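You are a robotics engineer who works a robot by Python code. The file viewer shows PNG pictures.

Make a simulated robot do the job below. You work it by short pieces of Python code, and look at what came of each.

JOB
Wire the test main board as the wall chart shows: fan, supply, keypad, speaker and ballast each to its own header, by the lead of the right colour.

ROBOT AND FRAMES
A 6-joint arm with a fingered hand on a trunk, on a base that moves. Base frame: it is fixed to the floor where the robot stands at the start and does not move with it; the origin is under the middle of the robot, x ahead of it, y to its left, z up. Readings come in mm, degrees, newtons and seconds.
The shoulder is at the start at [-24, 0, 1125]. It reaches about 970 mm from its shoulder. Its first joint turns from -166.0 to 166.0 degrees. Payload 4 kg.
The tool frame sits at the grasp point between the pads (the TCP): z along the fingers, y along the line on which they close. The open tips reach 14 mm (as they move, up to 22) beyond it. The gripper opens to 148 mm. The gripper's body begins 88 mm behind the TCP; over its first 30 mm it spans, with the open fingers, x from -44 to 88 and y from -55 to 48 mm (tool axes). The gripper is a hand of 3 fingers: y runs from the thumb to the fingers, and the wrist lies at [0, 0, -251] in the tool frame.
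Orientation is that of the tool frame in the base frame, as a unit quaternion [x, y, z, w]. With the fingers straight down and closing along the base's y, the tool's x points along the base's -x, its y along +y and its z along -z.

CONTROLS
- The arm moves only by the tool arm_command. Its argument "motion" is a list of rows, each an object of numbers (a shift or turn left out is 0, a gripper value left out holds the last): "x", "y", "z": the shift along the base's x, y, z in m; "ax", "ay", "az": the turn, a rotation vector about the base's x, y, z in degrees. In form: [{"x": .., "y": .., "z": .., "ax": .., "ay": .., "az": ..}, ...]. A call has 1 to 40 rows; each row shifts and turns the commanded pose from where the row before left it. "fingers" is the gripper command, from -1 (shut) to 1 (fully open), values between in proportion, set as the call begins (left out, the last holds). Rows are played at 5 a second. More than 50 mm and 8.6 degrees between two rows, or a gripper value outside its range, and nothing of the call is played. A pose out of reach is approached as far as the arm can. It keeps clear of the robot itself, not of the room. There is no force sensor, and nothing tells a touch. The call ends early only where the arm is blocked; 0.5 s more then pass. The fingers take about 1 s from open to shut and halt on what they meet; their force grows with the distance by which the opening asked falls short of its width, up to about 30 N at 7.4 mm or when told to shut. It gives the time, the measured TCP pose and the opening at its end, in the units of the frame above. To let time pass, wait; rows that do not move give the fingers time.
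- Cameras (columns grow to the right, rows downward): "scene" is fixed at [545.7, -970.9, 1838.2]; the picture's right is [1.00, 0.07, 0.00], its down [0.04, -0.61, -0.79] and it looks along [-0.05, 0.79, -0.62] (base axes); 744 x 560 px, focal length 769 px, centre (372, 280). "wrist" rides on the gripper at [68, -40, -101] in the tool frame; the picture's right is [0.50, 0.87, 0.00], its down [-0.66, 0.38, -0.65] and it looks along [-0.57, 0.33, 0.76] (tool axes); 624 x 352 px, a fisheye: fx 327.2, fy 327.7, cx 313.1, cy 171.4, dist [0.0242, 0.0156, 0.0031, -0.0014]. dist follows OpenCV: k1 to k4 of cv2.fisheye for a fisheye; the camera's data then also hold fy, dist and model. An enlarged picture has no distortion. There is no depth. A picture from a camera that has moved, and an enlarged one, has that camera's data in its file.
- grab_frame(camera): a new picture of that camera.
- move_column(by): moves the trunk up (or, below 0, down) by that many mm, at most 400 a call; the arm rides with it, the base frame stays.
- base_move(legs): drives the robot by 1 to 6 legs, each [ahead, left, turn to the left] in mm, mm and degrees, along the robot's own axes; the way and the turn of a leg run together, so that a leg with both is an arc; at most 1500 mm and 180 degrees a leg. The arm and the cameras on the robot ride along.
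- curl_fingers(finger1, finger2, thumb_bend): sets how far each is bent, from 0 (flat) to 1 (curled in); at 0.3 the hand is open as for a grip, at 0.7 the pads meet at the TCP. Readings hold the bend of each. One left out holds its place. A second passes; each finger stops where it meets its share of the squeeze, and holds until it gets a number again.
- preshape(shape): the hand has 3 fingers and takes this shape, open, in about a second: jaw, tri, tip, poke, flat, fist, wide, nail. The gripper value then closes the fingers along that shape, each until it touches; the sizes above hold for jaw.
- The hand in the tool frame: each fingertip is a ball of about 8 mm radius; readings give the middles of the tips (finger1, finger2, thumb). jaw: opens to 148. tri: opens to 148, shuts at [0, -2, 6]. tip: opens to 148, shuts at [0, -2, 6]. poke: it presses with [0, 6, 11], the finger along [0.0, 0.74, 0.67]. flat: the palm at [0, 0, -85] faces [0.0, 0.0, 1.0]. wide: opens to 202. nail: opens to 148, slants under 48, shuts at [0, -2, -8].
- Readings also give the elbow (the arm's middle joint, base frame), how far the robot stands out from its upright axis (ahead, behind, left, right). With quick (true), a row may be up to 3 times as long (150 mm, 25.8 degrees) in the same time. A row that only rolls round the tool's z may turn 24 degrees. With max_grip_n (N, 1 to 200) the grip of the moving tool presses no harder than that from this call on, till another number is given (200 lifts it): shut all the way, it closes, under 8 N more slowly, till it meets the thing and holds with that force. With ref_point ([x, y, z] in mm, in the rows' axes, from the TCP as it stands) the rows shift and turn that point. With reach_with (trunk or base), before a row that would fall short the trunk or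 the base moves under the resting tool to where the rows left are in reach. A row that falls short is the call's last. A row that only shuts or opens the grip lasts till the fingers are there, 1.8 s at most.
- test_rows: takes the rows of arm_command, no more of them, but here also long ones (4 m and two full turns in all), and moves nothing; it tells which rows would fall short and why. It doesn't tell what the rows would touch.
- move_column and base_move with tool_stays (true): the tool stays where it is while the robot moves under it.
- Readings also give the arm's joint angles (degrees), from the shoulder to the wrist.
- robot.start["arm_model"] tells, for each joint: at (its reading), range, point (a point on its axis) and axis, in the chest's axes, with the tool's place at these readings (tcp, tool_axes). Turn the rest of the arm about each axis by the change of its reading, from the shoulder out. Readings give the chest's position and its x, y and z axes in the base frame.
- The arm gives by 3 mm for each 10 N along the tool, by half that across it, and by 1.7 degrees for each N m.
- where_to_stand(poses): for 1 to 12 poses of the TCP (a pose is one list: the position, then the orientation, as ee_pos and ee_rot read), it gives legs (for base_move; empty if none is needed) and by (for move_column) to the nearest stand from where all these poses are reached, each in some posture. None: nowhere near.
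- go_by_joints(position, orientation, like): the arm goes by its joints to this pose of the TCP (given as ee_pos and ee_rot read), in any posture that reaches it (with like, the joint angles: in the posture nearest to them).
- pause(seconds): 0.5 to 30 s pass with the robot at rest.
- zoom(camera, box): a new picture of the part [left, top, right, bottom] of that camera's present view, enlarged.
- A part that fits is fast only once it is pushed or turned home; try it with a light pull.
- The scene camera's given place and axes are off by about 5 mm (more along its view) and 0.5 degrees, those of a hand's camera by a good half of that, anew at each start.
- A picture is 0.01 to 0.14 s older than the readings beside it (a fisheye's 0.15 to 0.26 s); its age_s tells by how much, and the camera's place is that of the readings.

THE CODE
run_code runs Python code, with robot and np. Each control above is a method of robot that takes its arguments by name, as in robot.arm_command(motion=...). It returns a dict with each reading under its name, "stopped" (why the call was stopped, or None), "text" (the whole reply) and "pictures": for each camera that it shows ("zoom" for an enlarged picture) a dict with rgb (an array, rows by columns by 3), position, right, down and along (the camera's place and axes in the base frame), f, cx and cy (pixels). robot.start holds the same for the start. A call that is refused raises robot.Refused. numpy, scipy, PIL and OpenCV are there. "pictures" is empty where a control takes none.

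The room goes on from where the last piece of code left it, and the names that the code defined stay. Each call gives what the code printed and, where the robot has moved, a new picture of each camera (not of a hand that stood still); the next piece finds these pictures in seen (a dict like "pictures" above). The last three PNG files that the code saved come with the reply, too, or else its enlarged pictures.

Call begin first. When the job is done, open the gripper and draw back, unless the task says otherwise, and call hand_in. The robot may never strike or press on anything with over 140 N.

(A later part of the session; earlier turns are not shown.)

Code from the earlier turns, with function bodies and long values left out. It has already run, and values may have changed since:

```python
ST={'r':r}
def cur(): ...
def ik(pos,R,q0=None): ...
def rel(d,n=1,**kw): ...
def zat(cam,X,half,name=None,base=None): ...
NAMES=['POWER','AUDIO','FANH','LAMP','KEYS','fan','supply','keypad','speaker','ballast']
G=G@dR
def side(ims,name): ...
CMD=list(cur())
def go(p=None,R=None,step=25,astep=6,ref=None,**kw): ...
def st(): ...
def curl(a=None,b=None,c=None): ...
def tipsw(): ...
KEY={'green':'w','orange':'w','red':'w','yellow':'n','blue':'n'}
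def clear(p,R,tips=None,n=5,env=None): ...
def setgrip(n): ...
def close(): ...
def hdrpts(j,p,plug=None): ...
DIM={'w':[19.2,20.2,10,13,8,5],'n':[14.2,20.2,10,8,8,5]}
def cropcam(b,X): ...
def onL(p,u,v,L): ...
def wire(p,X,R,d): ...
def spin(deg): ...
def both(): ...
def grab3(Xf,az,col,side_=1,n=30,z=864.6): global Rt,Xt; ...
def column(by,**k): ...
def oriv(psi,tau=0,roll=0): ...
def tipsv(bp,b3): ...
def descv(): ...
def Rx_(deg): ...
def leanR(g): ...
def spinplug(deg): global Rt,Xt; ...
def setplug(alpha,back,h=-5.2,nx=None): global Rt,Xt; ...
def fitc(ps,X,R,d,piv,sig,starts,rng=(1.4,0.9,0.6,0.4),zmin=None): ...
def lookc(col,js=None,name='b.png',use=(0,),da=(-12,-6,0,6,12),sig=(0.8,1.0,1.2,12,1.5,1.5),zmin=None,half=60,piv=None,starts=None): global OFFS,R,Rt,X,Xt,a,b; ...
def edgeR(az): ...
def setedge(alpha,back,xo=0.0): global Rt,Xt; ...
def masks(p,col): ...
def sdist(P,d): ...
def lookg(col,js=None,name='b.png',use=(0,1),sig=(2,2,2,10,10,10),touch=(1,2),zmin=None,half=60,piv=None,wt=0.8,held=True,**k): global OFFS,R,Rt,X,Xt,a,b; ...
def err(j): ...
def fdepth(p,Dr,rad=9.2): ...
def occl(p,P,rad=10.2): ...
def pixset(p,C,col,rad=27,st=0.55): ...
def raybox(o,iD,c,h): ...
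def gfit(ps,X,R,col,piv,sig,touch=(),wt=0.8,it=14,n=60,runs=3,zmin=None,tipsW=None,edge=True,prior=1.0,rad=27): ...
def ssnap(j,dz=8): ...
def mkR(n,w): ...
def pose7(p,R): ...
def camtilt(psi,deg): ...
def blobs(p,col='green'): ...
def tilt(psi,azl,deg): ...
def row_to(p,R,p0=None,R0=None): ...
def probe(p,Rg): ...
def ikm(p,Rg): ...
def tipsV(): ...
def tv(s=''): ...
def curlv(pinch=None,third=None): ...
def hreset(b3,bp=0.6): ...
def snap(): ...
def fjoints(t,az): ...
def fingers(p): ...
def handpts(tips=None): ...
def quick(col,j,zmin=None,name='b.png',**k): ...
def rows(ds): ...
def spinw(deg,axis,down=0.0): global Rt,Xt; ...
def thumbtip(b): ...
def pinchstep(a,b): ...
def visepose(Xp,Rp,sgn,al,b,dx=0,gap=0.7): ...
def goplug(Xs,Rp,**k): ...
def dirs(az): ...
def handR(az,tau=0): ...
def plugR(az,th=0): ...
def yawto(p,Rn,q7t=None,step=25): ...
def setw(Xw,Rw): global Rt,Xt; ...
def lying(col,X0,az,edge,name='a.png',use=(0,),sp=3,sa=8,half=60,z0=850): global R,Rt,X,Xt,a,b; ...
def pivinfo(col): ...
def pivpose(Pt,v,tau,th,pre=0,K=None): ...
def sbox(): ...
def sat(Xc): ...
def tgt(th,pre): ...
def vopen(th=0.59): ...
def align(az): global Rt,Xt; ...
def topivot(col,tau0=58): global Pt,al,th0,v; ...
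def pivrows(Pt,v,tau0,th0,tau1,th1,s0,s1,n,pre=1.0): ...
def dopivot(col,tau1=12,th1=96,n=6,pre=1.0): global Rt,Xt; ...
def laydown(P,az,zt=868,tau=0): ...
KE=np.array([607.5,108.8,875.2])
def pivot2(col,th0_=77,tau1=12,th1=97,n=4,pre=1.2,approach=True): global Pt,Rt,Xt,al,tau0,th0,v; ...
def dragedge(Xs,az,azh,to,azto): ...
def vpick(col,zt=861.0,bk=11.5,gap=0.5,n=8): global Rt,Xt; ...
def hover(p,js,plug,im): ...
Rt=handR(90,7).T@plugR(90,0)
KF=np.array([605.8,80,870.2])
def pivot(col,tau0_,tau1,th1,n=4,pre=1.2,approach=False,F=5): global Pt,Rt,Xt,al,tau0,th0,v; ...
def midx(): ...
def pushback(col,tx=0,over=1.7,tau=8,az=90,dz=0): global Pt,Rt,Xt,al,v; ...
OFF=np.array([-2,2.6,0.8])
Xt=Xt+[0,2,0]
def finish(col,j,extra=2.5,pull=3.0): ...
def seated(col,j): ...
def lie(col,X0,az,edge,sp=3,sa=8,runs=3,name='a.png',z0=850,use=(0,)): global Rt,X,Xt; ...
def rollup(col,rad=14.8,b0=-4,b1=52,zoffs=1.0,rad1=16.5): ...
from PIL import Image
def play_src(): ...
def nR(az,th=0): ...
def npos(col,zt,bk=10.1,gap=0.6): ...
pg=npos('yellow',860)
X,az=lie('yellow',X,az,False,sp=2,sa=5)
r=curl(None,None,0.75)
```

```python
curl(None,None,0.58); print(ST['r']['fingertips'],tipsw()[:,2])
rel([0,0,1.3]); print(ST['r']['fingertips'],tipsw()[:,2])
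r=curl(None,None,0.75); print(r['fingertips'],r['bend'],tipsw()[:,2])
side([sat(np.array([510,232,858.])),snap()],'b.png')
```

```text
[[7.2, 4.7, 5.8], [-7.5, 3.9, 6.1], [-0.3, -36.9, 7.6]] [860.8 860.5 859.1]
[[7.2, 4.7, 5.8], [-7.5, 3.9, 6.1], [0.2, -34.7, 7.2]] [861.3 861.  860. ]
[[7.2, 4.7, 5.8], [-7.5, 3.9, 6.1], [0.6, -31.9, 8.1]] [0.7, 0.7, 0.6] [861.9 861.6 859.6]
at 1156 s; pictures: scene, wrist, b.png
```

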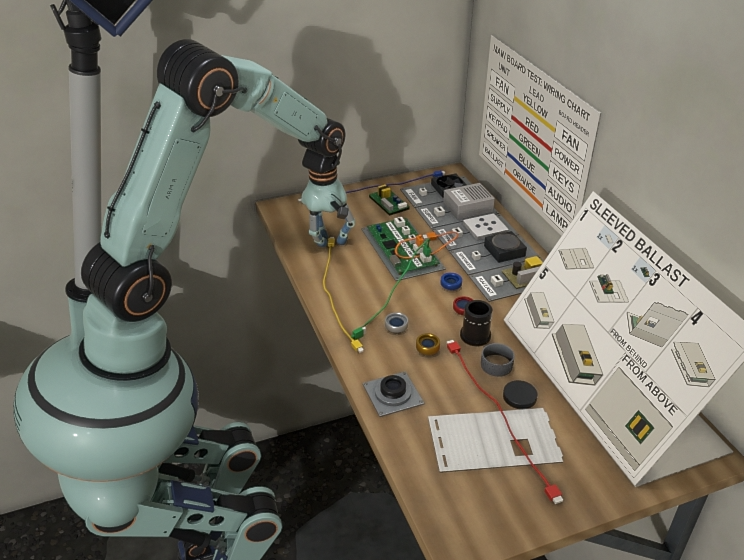

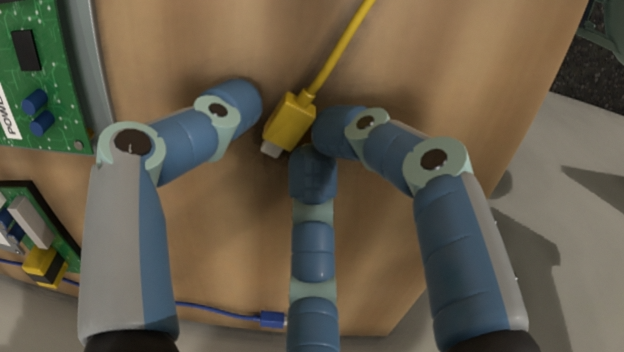

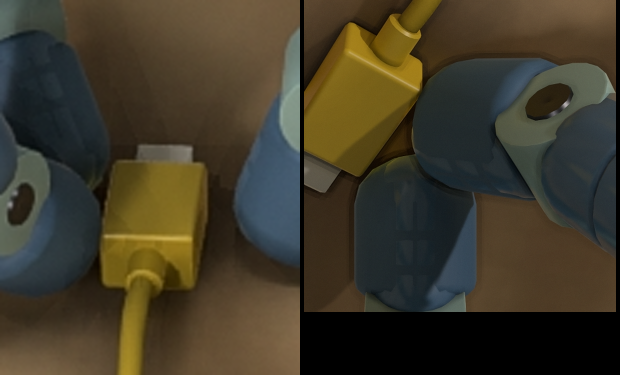

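```python
curl(None,None,0.58); rel([0,0,3]); print(ST['r']['fingertips'],tipsw()[:,2])
curl(None,None,0.595); print(ST['r']['fingertips'],tipsw()[:,2])
ims=[sat(np.array([510,232,858.]))]
for k in range(4):
    rel([0,0,-1]); print(ST['r']['fingertips'],tipsw()[:,2],cur()[0]-CMD[0])
ims+=[sat(np.array([510,232,858.])),snap()]
side(ims,'b.png')
```

```text
[[7.2, 4.7, 5.8], [-7.5, 3.9, 6.1], [0.2, -35.1, 6.6]] [861.9 861.6 861. ]
[[7.2, 4.7, 5.8], [-7.5, 3.9, 6.1], [0.3, -29.9, 5.8]] [861.9 861.6 861.8]
[[7.2, 4.7, 5.8], [-7.5, 3.9, 6.1], [0.3, -29.9, 5.8]] [862.3 862.  862.2] [-0.9  2.1  0.9]
[[7.2, 4.7, 5.8], [-7.5, 3.9, 6.1], [0.3, -29.9, 5.8]] [862.3 862.  862.2] [-1.8  4.9  1.9]
[[7.2, 4.7, 5.8], [-7.5, 3.9, 6.1], [0.3, -29.9, 5.8]] [861.6 861.3 861.5] [-1.2  3.1  2.2]
[[7.2, 4.7, 5.8], [-7.5, 3.9, 6.1], [0.3, -29.9, 5.8]] [861.6 861.3 861.5] [-1.3  3.1  3.2]
at 1161 s; pictures: scene, wrist, b.png
```

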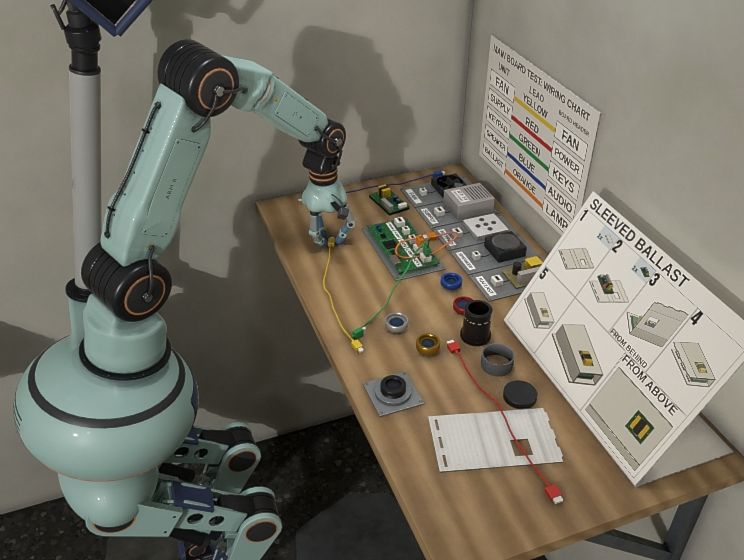

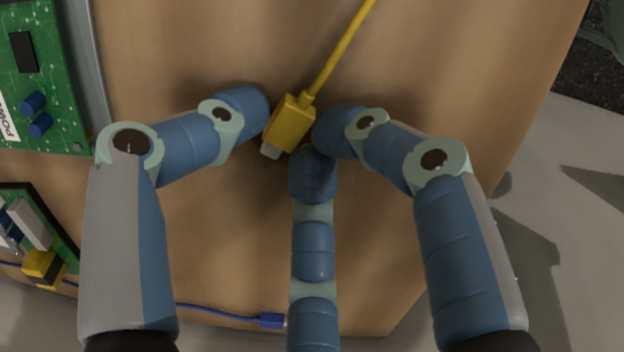

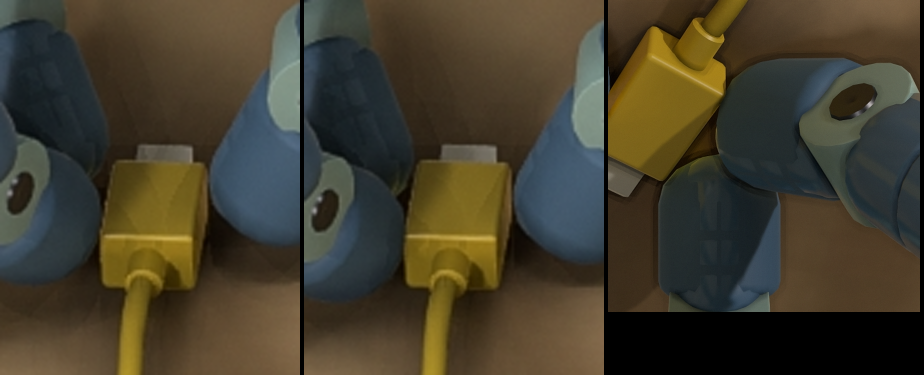

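```python
print(CMD[0]+CMD[1]@[0,0,6])
r=curl(None,None,0.75); print(r['fingertips'],r['bend'],tipsw()[:,2])
ims=[sat(np.array([510,232,858.])),snap()]
rel([0,0,8],2)
ims+=[sat(np.array([510,232,864.])),snap()]; print(ST['r']['fingertips'])
side(ims,'b.png')
```

```text
[499.5 230.  858.2]
[[7.6, 4.3, 7.4], [-6.5, 5.5, 6.3], [0.1, -23.0, 6.9]] [0.69, 0.69, 0.63] [860.5 861.6 860.9]
[[9.4, 3.7, 5.6], [-6.5, 5.5, 6.3], [-0.6, -23.6, 8.3]]
at 1163 s; pictures: scene, wrist, b.png
```

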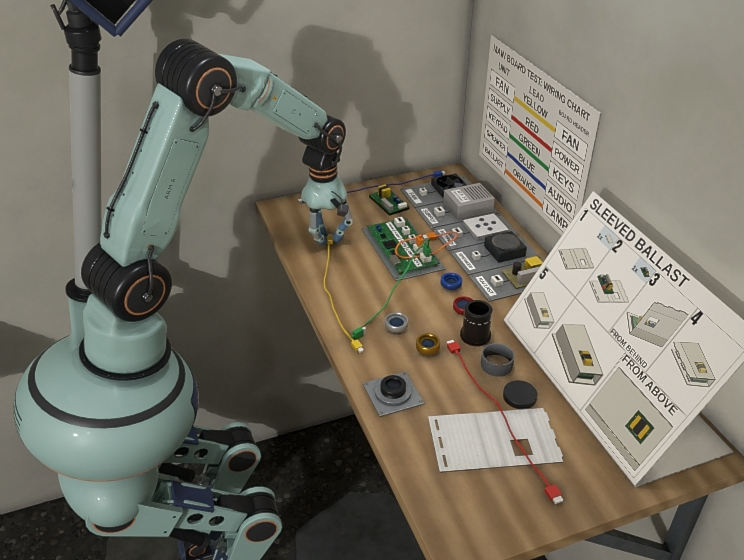

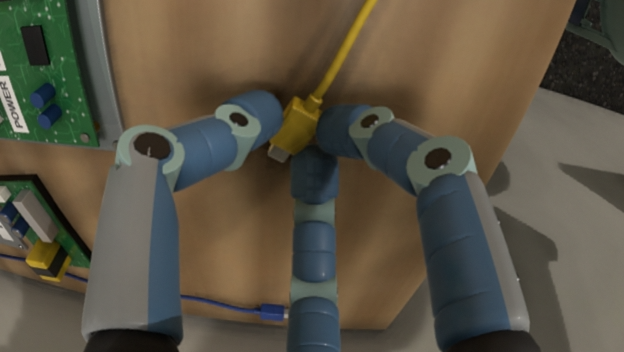

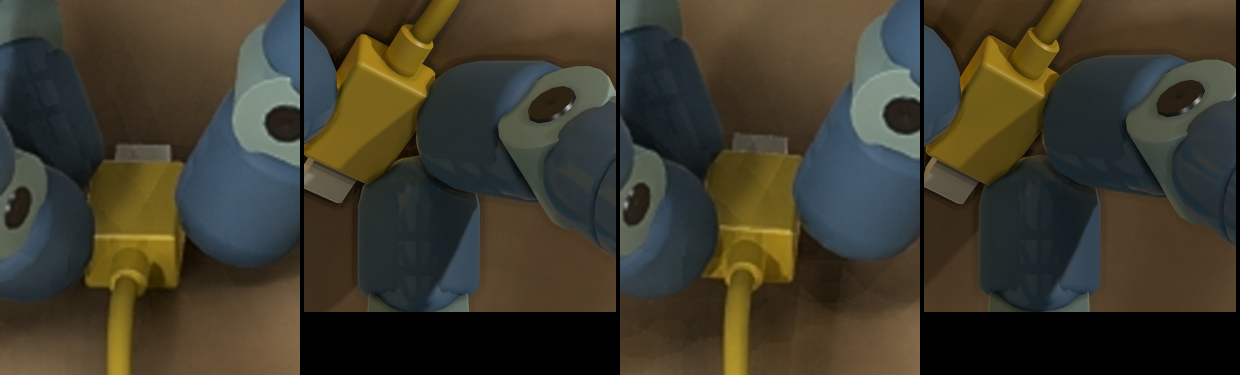

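```python
def ninit(col,h=3.5,bk=10.1,al=90):
    global Xt,Rt
    hw=DIM[KEY[col]][0]/2; Rt=handR(0,0).T@nR(0,90-al); Xt=np.array([0,4.7-7.2-hw,6])+Rt@[0,h,bk]
def ninfo():
    t=(np.array([[7.6,4.7,6],[-7.6,4.7,6],[0,tipsV()[2][1],6.5]])-Xt)@Rt; n=Rt[:,2]
    print('tips in plug (nominal)',t.round(1).tolist(),'alpha',round(np.degrees(np.arctan2(-n[0],n[2])),1),'x in tool',Rt[:,0].round(2)); return t
rel([0,0,25],3); ninit('yellow'); lookg('yellow',sig=(1.2,1.5,2,4,4,4),runs=3); ninfo(); st()
Rb=handR(-90,0); Rb2=handR(-90,-36); Cb=np.array([607,93,884.])
for Rg in (Rb,Rb2): 
    p=Cb-Rg@[0,-9.6,6]; print(ikm(p,Rg),clear(p,Rg))
for j in (2,1,0,5,6,7,8,9):
    for al in (48,55):
        Rg=handR(180,al); hw=7.1 if j in (1,2,5,8) else 9.6
        p=G[j]+[0,0,11]-Rg@[0,-2.5-hw,6]; print(NAMES[j],al,ikm(p,Rg),clear(p,Rg,tips=[[7.6,4.7,6],[-7.6,4.7,6],[0,-9.7-2*hw,6]],n=4))
```

```text
gfit [(246.0, 0.0, 0.0), (245.6, 0.0, 0.1), (245.5, 0.0, 0.1)] (509.7, 494.6, array([49.8, 48.5]))
plug [511.1 239.9 886. ] nose [0.391, 0.92, 0.011] wid [0.917, -0.388, -0.09] offs [-0.8  0.4  0.2]
alpha 139.8 nx -89.1 tips in plug [[-15.0, -5.9, -19.0], [-14.2, -5.8, -4.5], [13.2, -6.2, -10.4]]
tips in plug (nominal) [[-15.1, -6.1, -18.8], [-15.3, -5.9, -3.6], [13.0, -8.0, -10.9]] alpha 90.7 x in tool [ 0.  -1.   0.1]
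t 1163.6 p [498.  233.7 899.2] -cmd [-1.5  3.7  2. ] [0.1 0.1 0.3] q [-25.4, 10.8, 0.0, 107.6, -6.1, 51.5, -129.2] tips [[7.8, 4.6, 6.2], [-6.7, 3.7, 6.2], [-0.6, -23.6, 8.3]] [0.69, 0.7, 0.64]
[[-5.0, 22.0, 0.0, 90.0, -1.0, 57.0, 5.0]] [('f3.0', 'usb', 1.3), ('f2.0', 'usb', 2.6), ('f1.0', 'usb', 3.2), ('f3.0', 'pcb', 11.5), ('f1.0', 'pcb', 12.3)]
[[-21.0, 30.0, 0.0, 85.0, -39.0, 74.0, 38.0]] [('f1.0', 'usb', 0.4), ('f3.0', 'usb', 1.8), ('f2.0', 'usb', 5.9), ('f1.1', 'pcb', 6.6), ('f1.0', 'pcb', 7.3)]
FANH 48 [[-14.0, 14.0, 0.0, 120.0, -138.0, 17.0, -124.0], [-14.0, 14.0, 0.0, 120.0, 42.0, -17.0, 56.0]] [('f2.0', 'h2', 0.2), ('f1.0', 'p3', 0.3), ('f2.0', 'h3', 0.9), ('f2.0', 'p3', 2.3)]
FANH 55 [[-14.0, 15.0, 0.0, 125.0, -153.0, 28.0, -109.0], [-14.0, 15.0, 0.0, 125.0, 27.0, -28.0, 71.0]] [('f2.0', 'h2', -0.2), ('f2.0', 'h3', 0.1), ('f1.0', 'p3', 0.5), ('f2.0', 'p3', 1.7)]
AUDIO 48 [[-19.0, 15.0, 0.0, 119.0, -126.0, 20.0, -132.0], [-19.0, 15.0, 0.0, 119.0, 53.0, -20.0, 48.0]] [('f2.0', 'h1', 0.2), ('f2.0', 'h2', 3.9), ('f3.0', 'h1', 4.4), ('f2.1', 'pcb', 5.6)]
AUDIO 55 [[-19.0, 17.0, 0.0, 123.0, -143.0, 30.0, -115.0], [-19.0, 17.0, 0.0, 123.0, 37.0, -30.0, 65.0]] [('f2.0', 'h1', -0.2), ('f2.1', 'pcb', 2.5), ('f2.0', 'h2', 3.1), ('f3.0', 'h1', 4.4)]
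POWER 48 [[-23.0, 17.0, 0.0, 116.0, -117.0, 22.0, -139.0], [-23.0, 17.0, 0.0, 116.0, 63.0, -22.0, 41.0]] [('f2.0', 'h0', 0.1), ('f2.0', 'h1', 1.7), ('f2.1', 'caps', 3.8), ('f3.0', 'h0', 4.4)]
POWER 55 [[-24.0, 18.0, 0.0, 120.0, -135.0, 31.0, -121.0], [-24.0, 18.0, 0.0, 120.0, 45.0, -31.0, 59.0]] [('f2.0', 'h0', -0.2), ('f2.0', 'h1', 0.8), ('f2.1', 'caps', 2.3), ('f2.1', 'pcb', 2.5)]
fan 48 [[-30.0, 36.0, 0.0, 82.0, 103.0, -26.0, 2.0]] [('f2.2', 'lcaps', -7.0), ('f2.0', 'sfan', -1.8), ('f2.1', 'lcaps', 2.3), ('f3.0', 'sfan', 3.2)]
fan 55 [[-30.0, 36.0, 0.0, 87.0, -102.0, 28.0, -153.0], [-30.0, 36.0, 0.0, 87.0, 78.0, -28.0, 27.0]] [('f2.2', 'lcaps', -9.0), ('f2.0', 'sfan', -2.2), ('f2.1', 'lpcb', 1.1), ('f2.2', 'lpcb', 2.2)]
supply 48 [[-21.0, 30.0, 0.0, 92.0, -91.0, 17.0, -169.0], [-21.0, 30.0, 0.0, 92.0, 89.0, -17.0, 11.0]] [('f2.0', 'ssupply', 0.1), ('f3.0', 'ssupply', 4.3), ('f2.1', 'plates', 6.0), ('f2.0', 'plates', 8.7)]
supply 55 [[-21.0, 31.0, 0.0, 97.0, -122.0, 23.0, -137.0], [-21.0, 31.0, 0.0, 97.0, 58.0, -23.0, 43.0]] [('f2.0', 'ssupply', -0.3), ('f2.1', 'plates', 2.9), ('f3.0', 'ssupply', 4.3), ('f2.1', 'table', 5.9)]
keypad 48 [[-11.0, 27.0, 0.0, 98.0, -113.0, 10.0, -152.0], [-11.0, 27.0, 0.0, 98.0, 67.0, -10.0, 28.0]] [('f2.0', 'skeypad', 0.1), ('f3.0', 'skeypad', 4.3), ('f2.1', 'plates', 6.0), ('palm2', 'p3', 8.6)]
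keypad 55 [[-11.0, 27.0, 0.0, 103.0, -148.0, 19.0, -116.0], [-11.0, 27.0, 0.0, 103.0, 32.0, -19.0, 64.0]] [('palm2', 'p3', -4.4), ('f2.0', 'skeypad', -0.3), ('f2.1', 'plates', 2.9), ('f3.0', 'skeypad', 4.3)]
speaker 48 [[-0.0, 26.0, 0.0, 100.0, -1.0, -5.0, 91.0]] [('f2.0', 'sspeaker', -1.7), ('f3.0', 'sspeaker', 3.2), ('f2.2', 'bring', 4.6), ('f2.1', 'plates', 6.1)]
speaker 55 [] [('f2.0', 'sspeaker', -2.2), ('f2.2', 'bring', -1.1), ('f2.1', 'plates', 3.0), ('f3.0', 'sspeaker', 3.2)]
ballast 48 [[11.0, 27.0, 0.0, 98.0, 110.0, 10.0, -26.0], [11.0, 27.0, 0.0, 98.0, -70.0, -10.0, 154.0]] [('f2.0', 'sballast', 0.1), ('f3.0', 'sballast', 4.3), ('f2.1', 'plates', 6.0), ('f2.2', 'rring', 8.2)]
ballast 55 [[11.0, 27.0, 0.0, 102.0, 146.0, 19.0, -62.0], [11.0, 27.0, 0.0, 102.0, -34.0, -19.0, 118.0]] [('f2.0', 'sballast', -0.3), ('f2.1', 'plates', 2.9), ('f2.2', 'rring', 4.2), ('f3.0', 'sballast', 4.3)]
at 1164 s; pictures: scene, wrist, b.png
```

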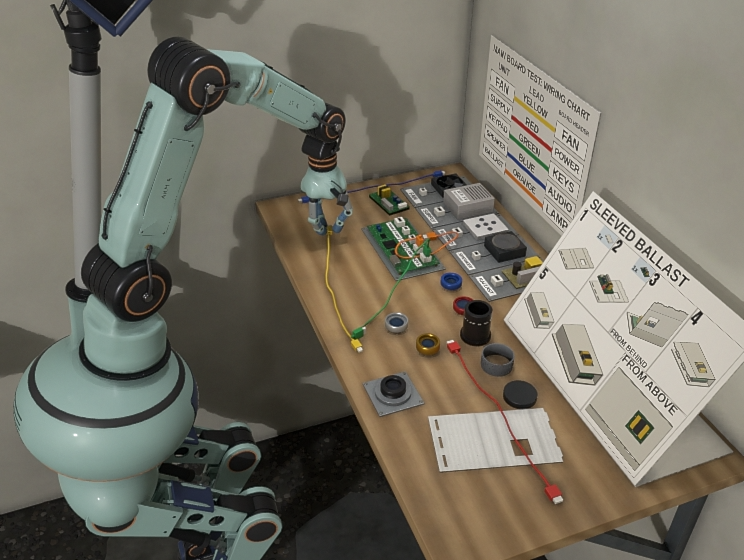

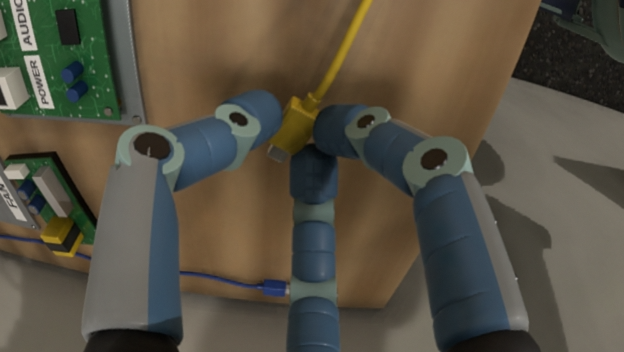

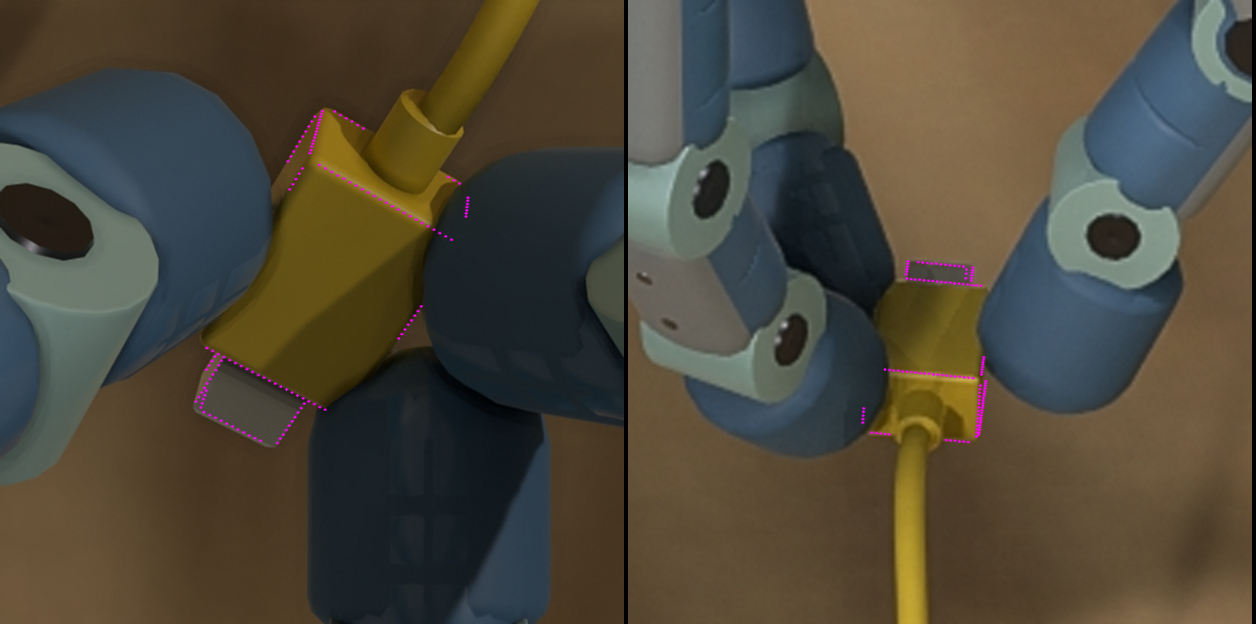

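```python
print(KE,KF)
rel([0,0,35],3)
go(np.array([545,160,945.]),handR(-10,0),step=15,astep=7)
go(np.array([590,110,935.]),handR(-90,0),step=15,astep=7)
def cpos(C,Rh): return np.array(C,float)-OFF-Rh@(Xt-10.1*Rt[:,2])
go(cpos([610.5,96,875.2+5+12],handR(-90,0)),None,step=8)
lookg('yellow',sig=(1.2,1.5,2,4,4,4),runs=2); ninfo(); st()
side([sat(np.array([607,95,882.]))],'a.png')
```

```text
[607.5 108.8 875.2] [605.8  80.  870.2]
gfit [(256.3, 0.0, 0.0), (250.9, 0.2, 0.7)] (508.4, 501.2, array([46.8, 59.3]))
plug [611.7  86.8 894.8] nose [0.01, -0.998, 0.06] wid [-0.997, -0.015, -0.076] offs [0.1 0.1 0.3]
alpha -178.8 nx -86.6 tips in plug [[-15.4, -5.4, -17.9], [-14.4, -4.6, -3.4], [12.9, -5.1, -9.7]]
tips in plug (nominal) [[-15.5, -5.6, -17.7], [-15.4, -4.7, -2.5], [12.8, -6.9, -10.2]] alpha 93.4 x in tool [-0.  -1.   0.1]
t 1171.8 p [621.4  98.  906.9] -cmd [-1.   3.5  2.2] [-0.1  0.2  0.6] q [-5.5, 21.4, 0.0, 87.2, -1.3, 60.5, 5.1] tips [[7.8, 4.6, 6.2], [-6.7, 3.7, 6.2], [-0.6, -23.6, 8.3]] [0.69, 0.7, 0.64]
at 1172 s; pictures: scene, wrist, b.png, a.png
```

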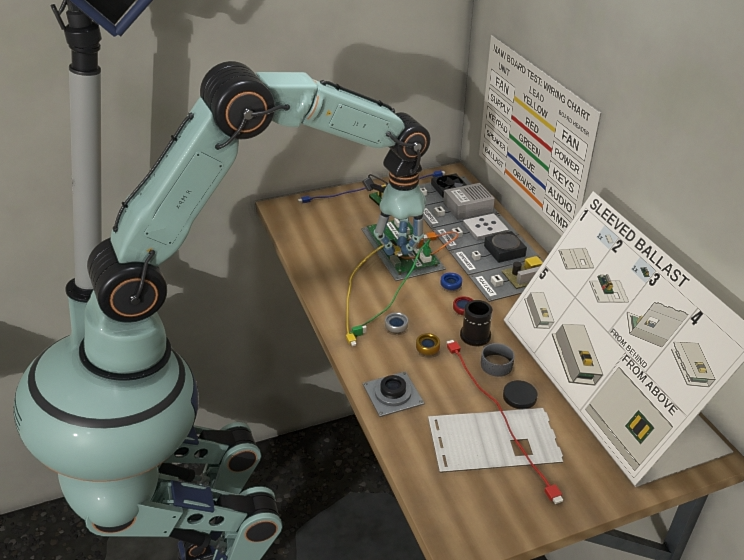

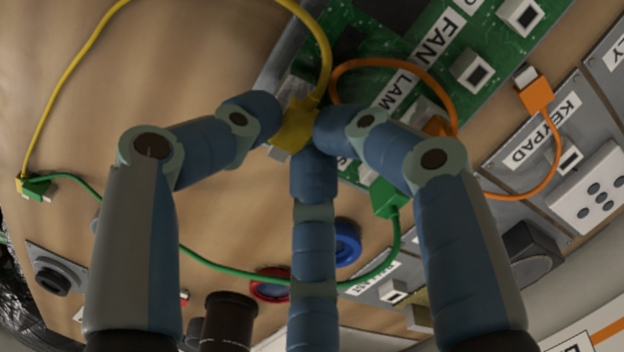

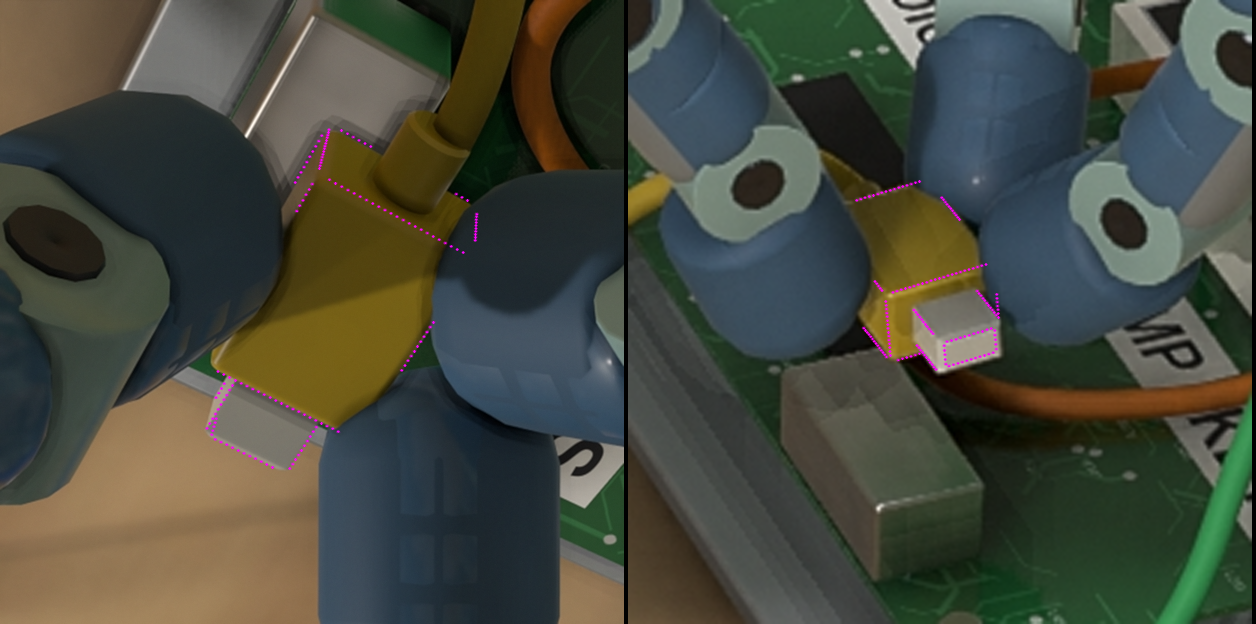

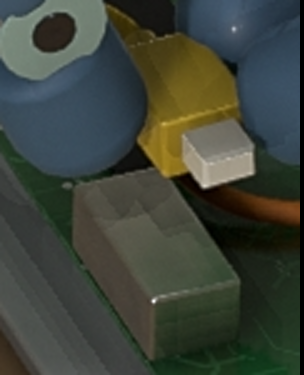

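```python
rel([-2,0,-12],3)
BX=np.array([607,92,878.])
def sb(): 
    z=zat('scene',BX,22); return np.array(Image.fromarray(z['rgb']).resize((560,420)))
side([sb(),snap()],'a.png'); print(CMD[0]+CMD[1]@Xt)
```

```text
[610.1  84.  880.9]
at 1173 s; pictures: scene, wrist, a.png
```

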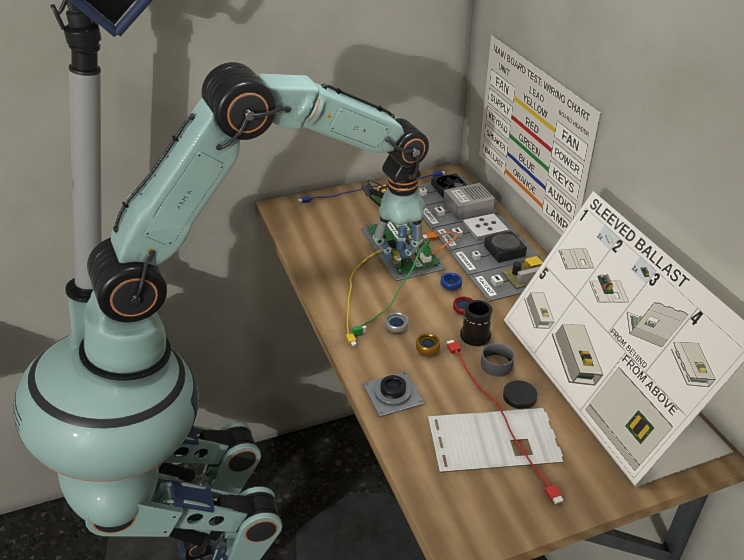

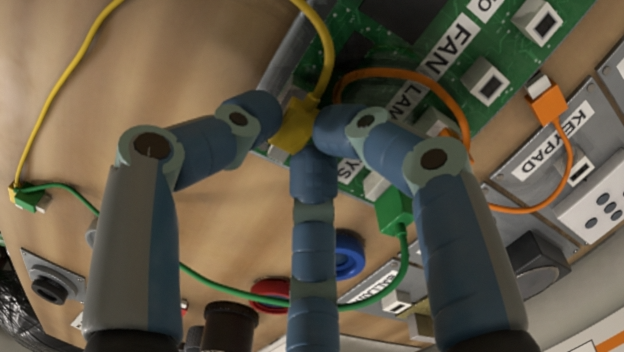

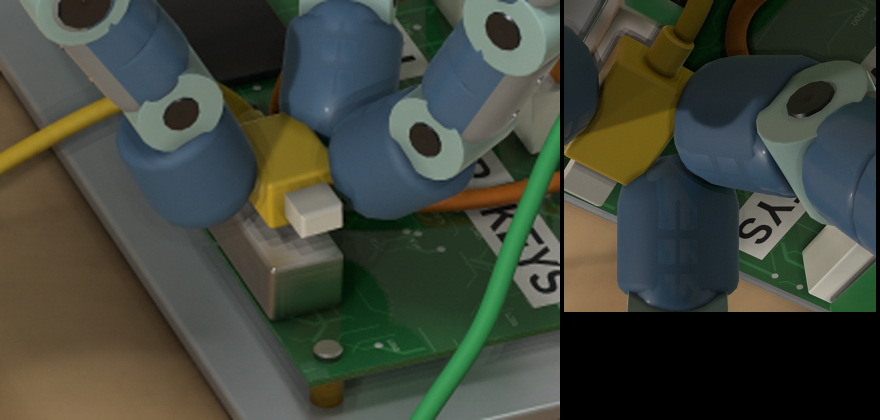

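```python
rel([-3,1,0],2)
MC=np.array([0,-9.6,6.]); C0=CMD[0]+CMD[1]@MC; print(C0)
def npiv(C0,dl,zf=884.6-3.0,az=-90,sp=7.5):
    Rh=handR(az,-dl); return np.array([C0[0],C0[1],zf-sp*np.sin(np.radians(dl))])-Rh@MC,Rh
go(*npiv(C0,0),step=2); ims=[sb()]
go(*npiv(C0,18),ref=MC,astep=5); ims+=[sb()]
go(*npiv(C0,36),ref=MC,astep=5); ims+=[sb()]
side(ims,'a.png'); st()
```

```text
[607.8  95.5 886.7]
t 1177.1 p [626.1 105.1 891. ] -cmd [-1.   2.6  4.1] [-0.2  0.5  0.2] q [-21.4, 32.1, 0.0, 80.5, -38.8, 76.2, 37.1] tips [[6.9, 5.0, 6.2], [-7.2, 4.4, 7.9], [-0.7, -22.9, 6.6]] [0.7, 0.69, 0.64]
at 1177 s; pictures: scene, wrist, a.png
```

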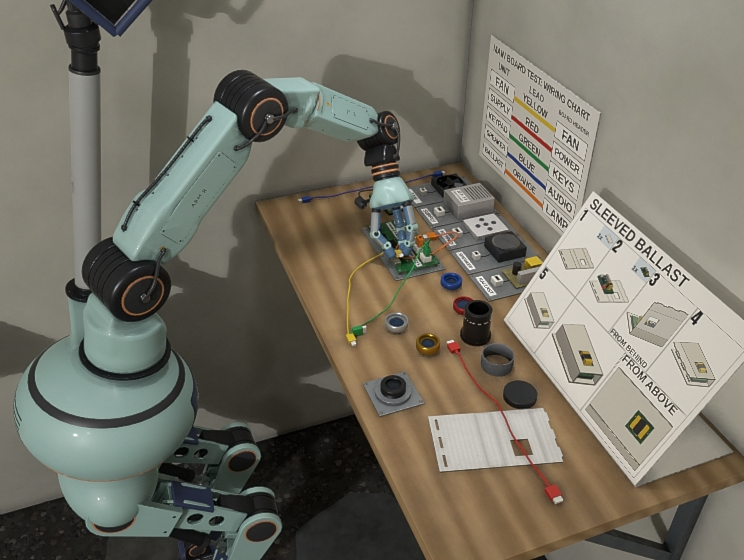

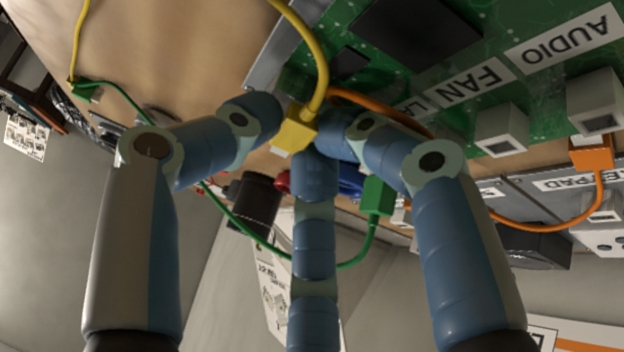

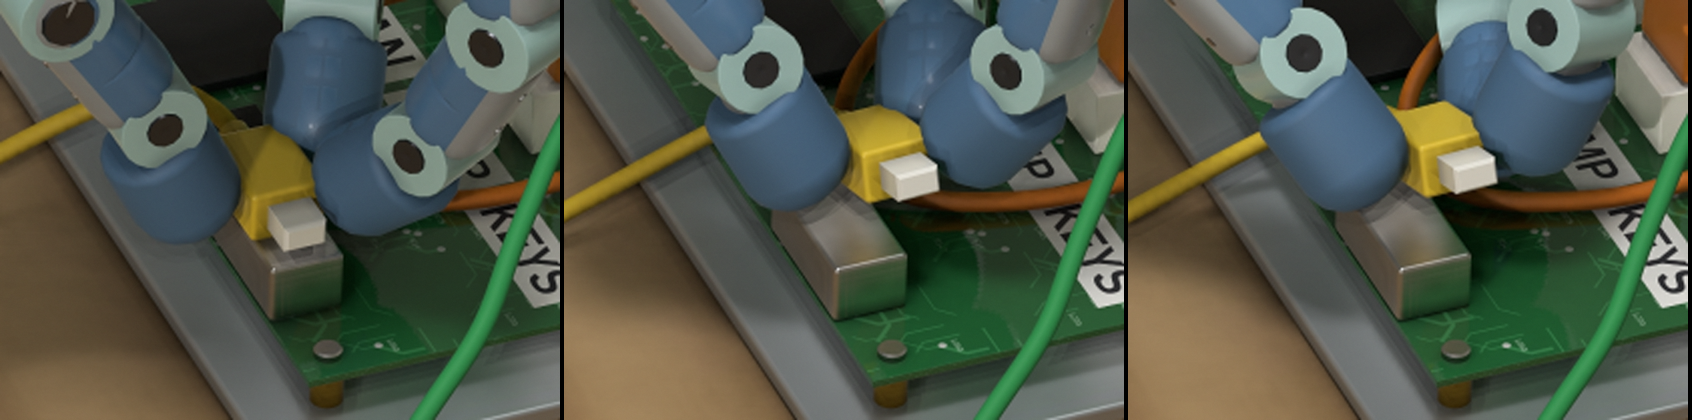

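```python
ninit('yellow',h=3,al=75); lookg('yellow',sig=(1.2,2,2,10,4,4),runs=3); ninfo(); print(CMD[0]+CMD[1]@MC)
```

```text
gfit [(249.0, 0.0, 0.0), (248.4, 0.0, 0.1), (247.9, 0.0, 0.1)] (429.8, 422.1, array([54.5, 68. ]))
plug [616.3  90.2 886.4] nose [0.028, -0.949, 0.313] wid [-0.999, -0.038, -0.026] offs [ 0.1 -0.   0. ]
alpha -4.2 nx -72.0 tips in plug [[-15.6, -0.3, -17.0], [-14.8, -3.1, -3.1], [12.3, -3.5, -10.3]]
tips in plug (nominal) [[-15.3, -0.3, -17.7], [-15.2, -5.0, -3.3], [12.3, -3.4, -11.0]] alpha 72.0 x in tool [-0.  -1.   0.1]
[617.4  99.  882. ]
at 1177 s; pictures: b.png
```

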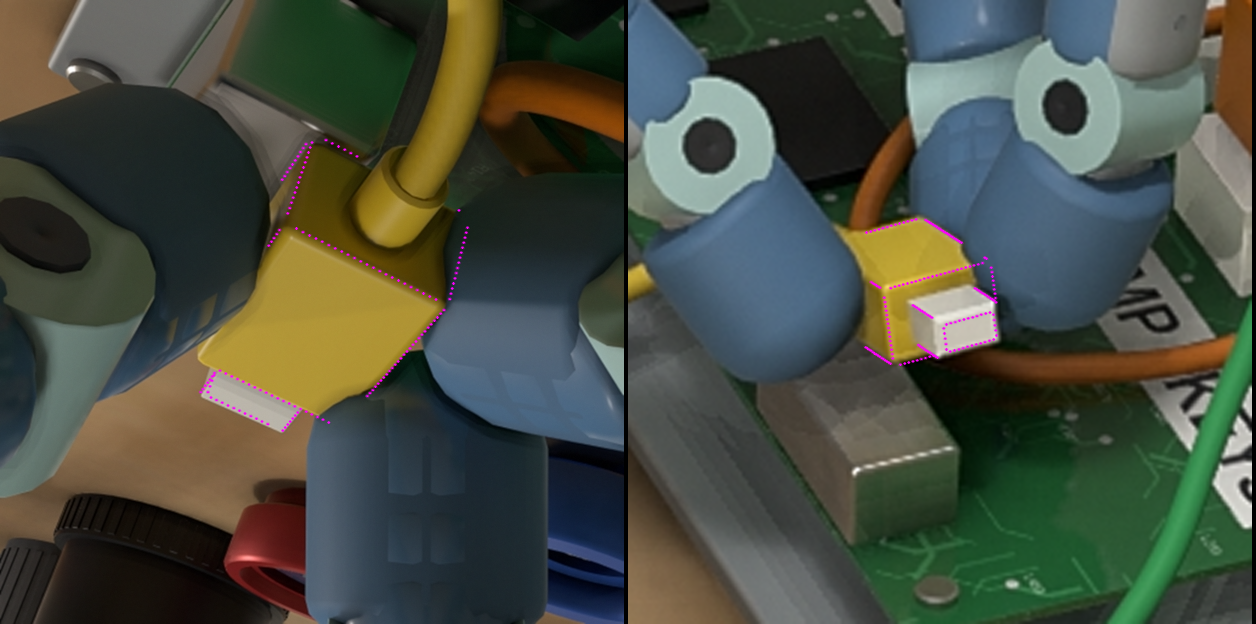

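```python
Rh=CMD[1].copy()
go([617.4,99,885],Rh,ref=MC); go([607.6,95.5,884],Rh,ref=MC,step=4); ims=[sb()]
go([607.6,95.5,879.5],Rh,ref=MC,step=2); ims+=[sb()]
go([607.6,95.5,877.2],Rh,ref=MC,step=1.2); ims+=[sb()]
side(ims,'a.png')
ninit('yellow',h=0.5,al=58); lookg('yellow',sig=(1.2,2,2,8,4,4),runs=2); ninfo(); st()
```

```text
gfit [(268.4, 0.0, 0.0), (265.6, 0.1, 0.2)] (488.1, 468.8, array([51.2, 77.4]))
plug [607.1  86.2 880. ] nose [0.094, -0.996, -0.004] wid [-0.995, -0.094, -0.02] offs [ 0.7 -0.1  0.3]
alpha -8.8 nx -53.4 tips in plug [[-15.6, 6.5, -17.0], [-14.5, -3.6, -6.3], [13.1, 1.1, -12.5]]
tips in plug (nominal) [[-15.8, 5.4, -17.4], [-14.9, -3.6, -5.2], [13.0, 0.6, -13.6]] alpha 53.7 x in tool [-0.1 -1.   0.1]
t 1180.8 p [616.7 102.9 884. ] -cmd [-0.5  3.9  1.9] [-0.1  0.3  0.1] q [-21.2, 31.0, 0.0, 83.8, -39.2, 74.2, 38.5] tips [[7.9, 4.5, 7.1], [-6.8, 4.2, 5.4], [-0.6, -23.8, 7.6]] [0.69, 0.7, 0.64]
at 1181 s; pictures: scene, wrist, a.png, b.png
```

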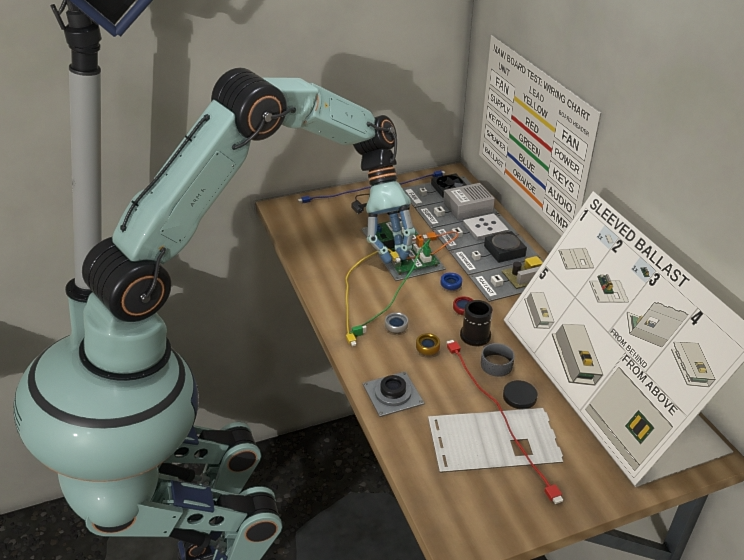

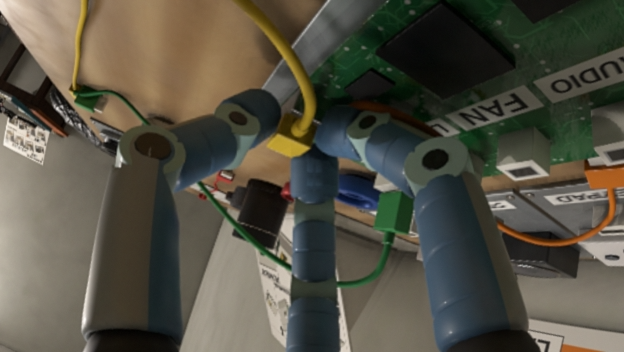

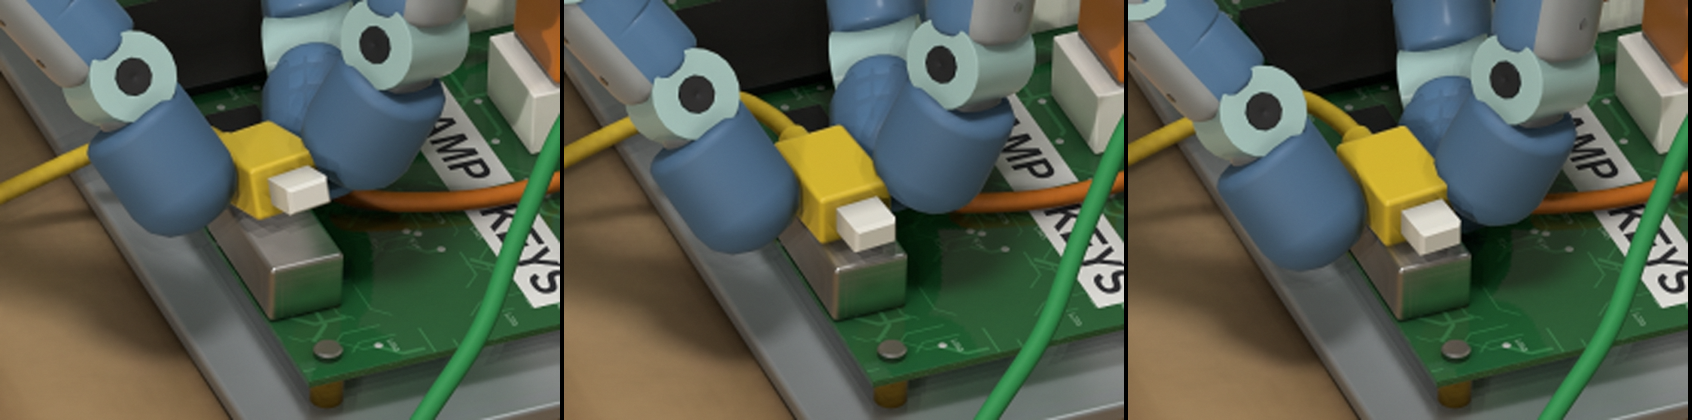

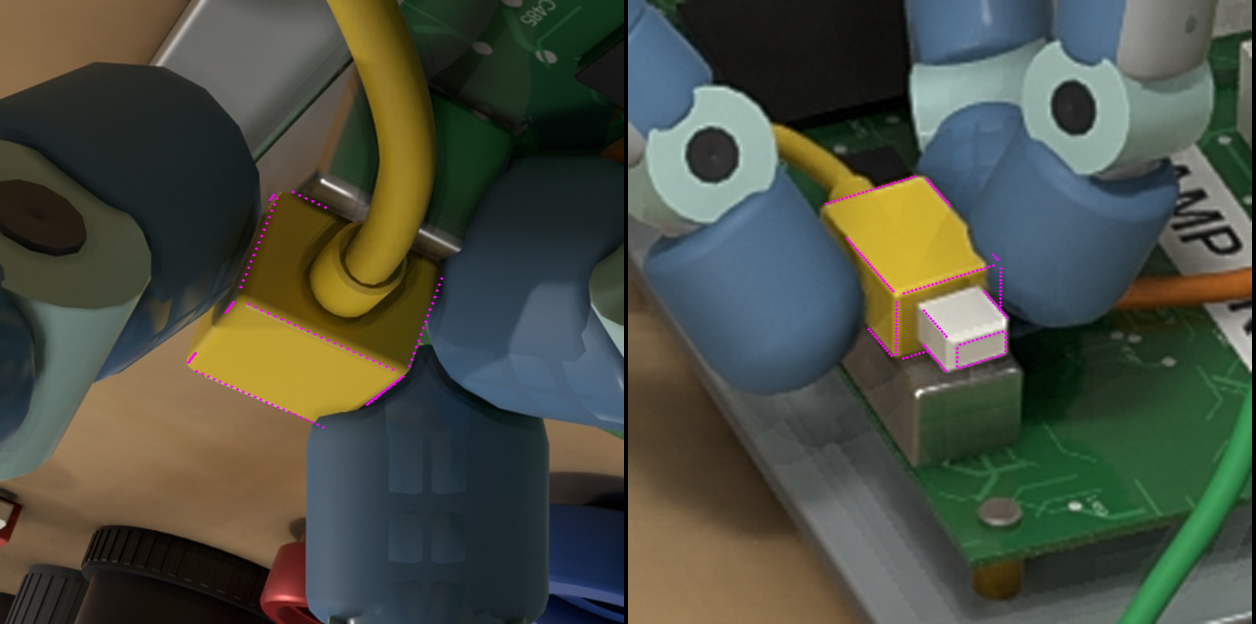

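```python
rel([0,0,20],4); rel([0,0,30],2)
r=ST['r']; print({k:v for k,v in r.items() if k not in('text','pictures')})
def ika(p,Rg):
    out=[]
    for q5,q6,q7 in ((0,50,90),(0,-40,90),(60,30,30),(-60,30,150),(60,-30,30),(-60,-30,150)):
        q,ok=ik(p,Rg,np.array([-5,25,0,95,q5,q6,q7],float))
        if ok and abs(q[4])<120 and not any(np.abs(q-o).max()<2 for o in out): out.append(q)
    return [o.round().tolist() for o in out]
for j in (2,1,0,5,6,7,8,9):
    Rg=handR(180,53); p=G[j]+[0,0,11]-Rg@[0,-9.6,6]
    print(NAMES[j],[(dz,ika(p-[0,0,dz],Rg)) for dz in (-150,160)])
```

```text
{'stopped': None, 't': 1183.0, 'ee_pos': [515.5, 352.5, 934.6], 'ee_rot': [0.509, 0.803, -0.167, 0.26], 'gripper_width': 13.8, 'shape': 'fingers', 'bend': [0.68, 0.71, 0.64], 'fingertips': [[10.2, 2.3, 7.8], [-6.6, 3.4, 5.1], [0.3, -25.1, 8.9]], 'joint angles': [-21.6, 27.4, 0.0, 81.2, -38.2, 79.1, 34.8], 'elbow': [240.5, 248.6, 1271.4], "joints allow a turn about the tool's z of": [130.0, -200.0], 'trunk travel left (down, up)': [-150.0, 167.0], 'robot x, y, heading': [76.7, 95.5, 24.7], 'stands out': [561.0, 316.0, 337.0, 260.0], 'chest position': [16.2, 66.1, 1006.8], 'chest axes': [[0.8912, 0.4089, -0.1962], [-0.417, 0.9089, 0.0], [0.1783, 0.0818, 0.9806]]}
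FANH [(-150, [[-15.0, -1.0, 0.0, 115.0, 98.0, -13.0, -1.0]]), (160, [[-13.0, 38.0, 0.0, 121.0, 17.0, -44.0, 83.0]])]
AUDIO [(-150, [[-21.0, 1.0, 0.0, 114.0, 98.0, -18.0, 0.0]]), (160, [[-18.0, 39.0, 0.0, 119.0, 23.0, -43.0, 80.0]])]
POWER [(-150, [[-26.0, 3.0, 0.0, 111.0, 99.0, -23.0, 1.0]]), (160, [[-22.0, 40.0, 0.0, 116.0, 30.0, -43.0, 77.0]])]
fan [(-150, [[-32.0, 25.0, 0.0, 78.0, -63.0, 32.0, 164.0], [-32.0, 25.0, 0.0, 78.0, 117.0, -32.0, -16.0]]), (160, [[-29.0, 53.0, 0.0, 82.0, 59.0, -30.0, 48.0]])]
supply [(-150, [[-22.0, 19.0, 0.0, 88.0, -63.0, 22.0, 162.0], [-22.0, 19.0, 0.0, 88.0, 116.0, -22.0, -18.0]]), (160, [[-20.0, 49.0, 0.0, 92.0, 38.0, -29.0, 64.0]])]
keypad [(-150, [[-12.0, 14.0, 0.0, 94.0, -55.0, 13.0, 149.0]]), (160, [[-10.0, 46.0, 0.0, 98.0, 19.0, -29.0, 78.0]])]
speaker [(-150, [[-0.0, 13.0, 0.0, 96.0, 1.0, 6.0, 89.0]]), (160, [[-0.0, 45.0, 0.0, 100.0, -0.0, -30.0, 90.0]])]
ballast [(-150, [[11.0, 14.0, 0.0, 94.0, 55.0, 13.0, 30.0]]), (160, [[10.0, 46.0, 0.0, 98.0, -19.0, -29.0, 102.0]])]
at 1183 s; pictures: scene, wrist
```

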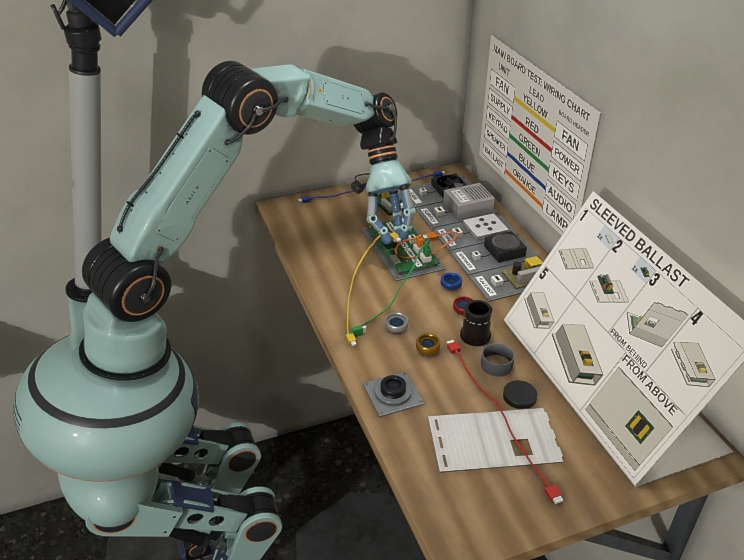

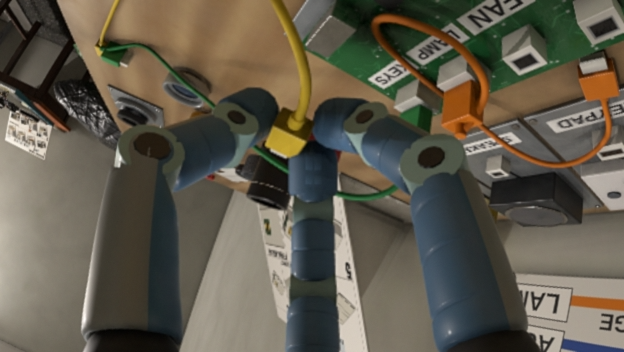

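```python
lookg('yellow',sig=(1.2,1.5,1.5,8,6,6),runs=3); ninfo(); st()
```

```text
gfit [(275.8, 0.0, 0.0), (275.0, 0.1, 0.3), (274.2, 0.2, 0.5)] (480.2, 469.3, array([53.5, 81.8]))
plug [606.3  86.5 931.4] nose [0.168, -0.979, 0.119] wid [-0.98, -0.179, -0.085] offs [0.2 0.  0.2]
alpha -18.9 nx -59.6 tips in plug [[-14.9, 8.5, -17.4], [-14.9, -2.1, -4.1], [13.1, 1.5, -12.9]]
tips in plug (nominal) [[-17.3, 5.9, -15.6], [-16.0, -1.7, -2.5], [12.7, -0.7, -13.8]] alpha 60.9 x in tool [-0.1 -1.   0.2]
t 1183.0 p [616.2 101.6 934.6] -cmd [-1.   2.6  2.5] [-0.   0.2  0.2] q [-21.6, 27.4, 0.0, 81.2, -38.2, 79.1, 34.8] tips [[10.2, 2.3, 7.8], [-6.6, 3.4, 5.1], [0.3, -25.1, 8.9]] [0.68, 0.71, 0.64]
at 1183 s; pictures: b.png
```

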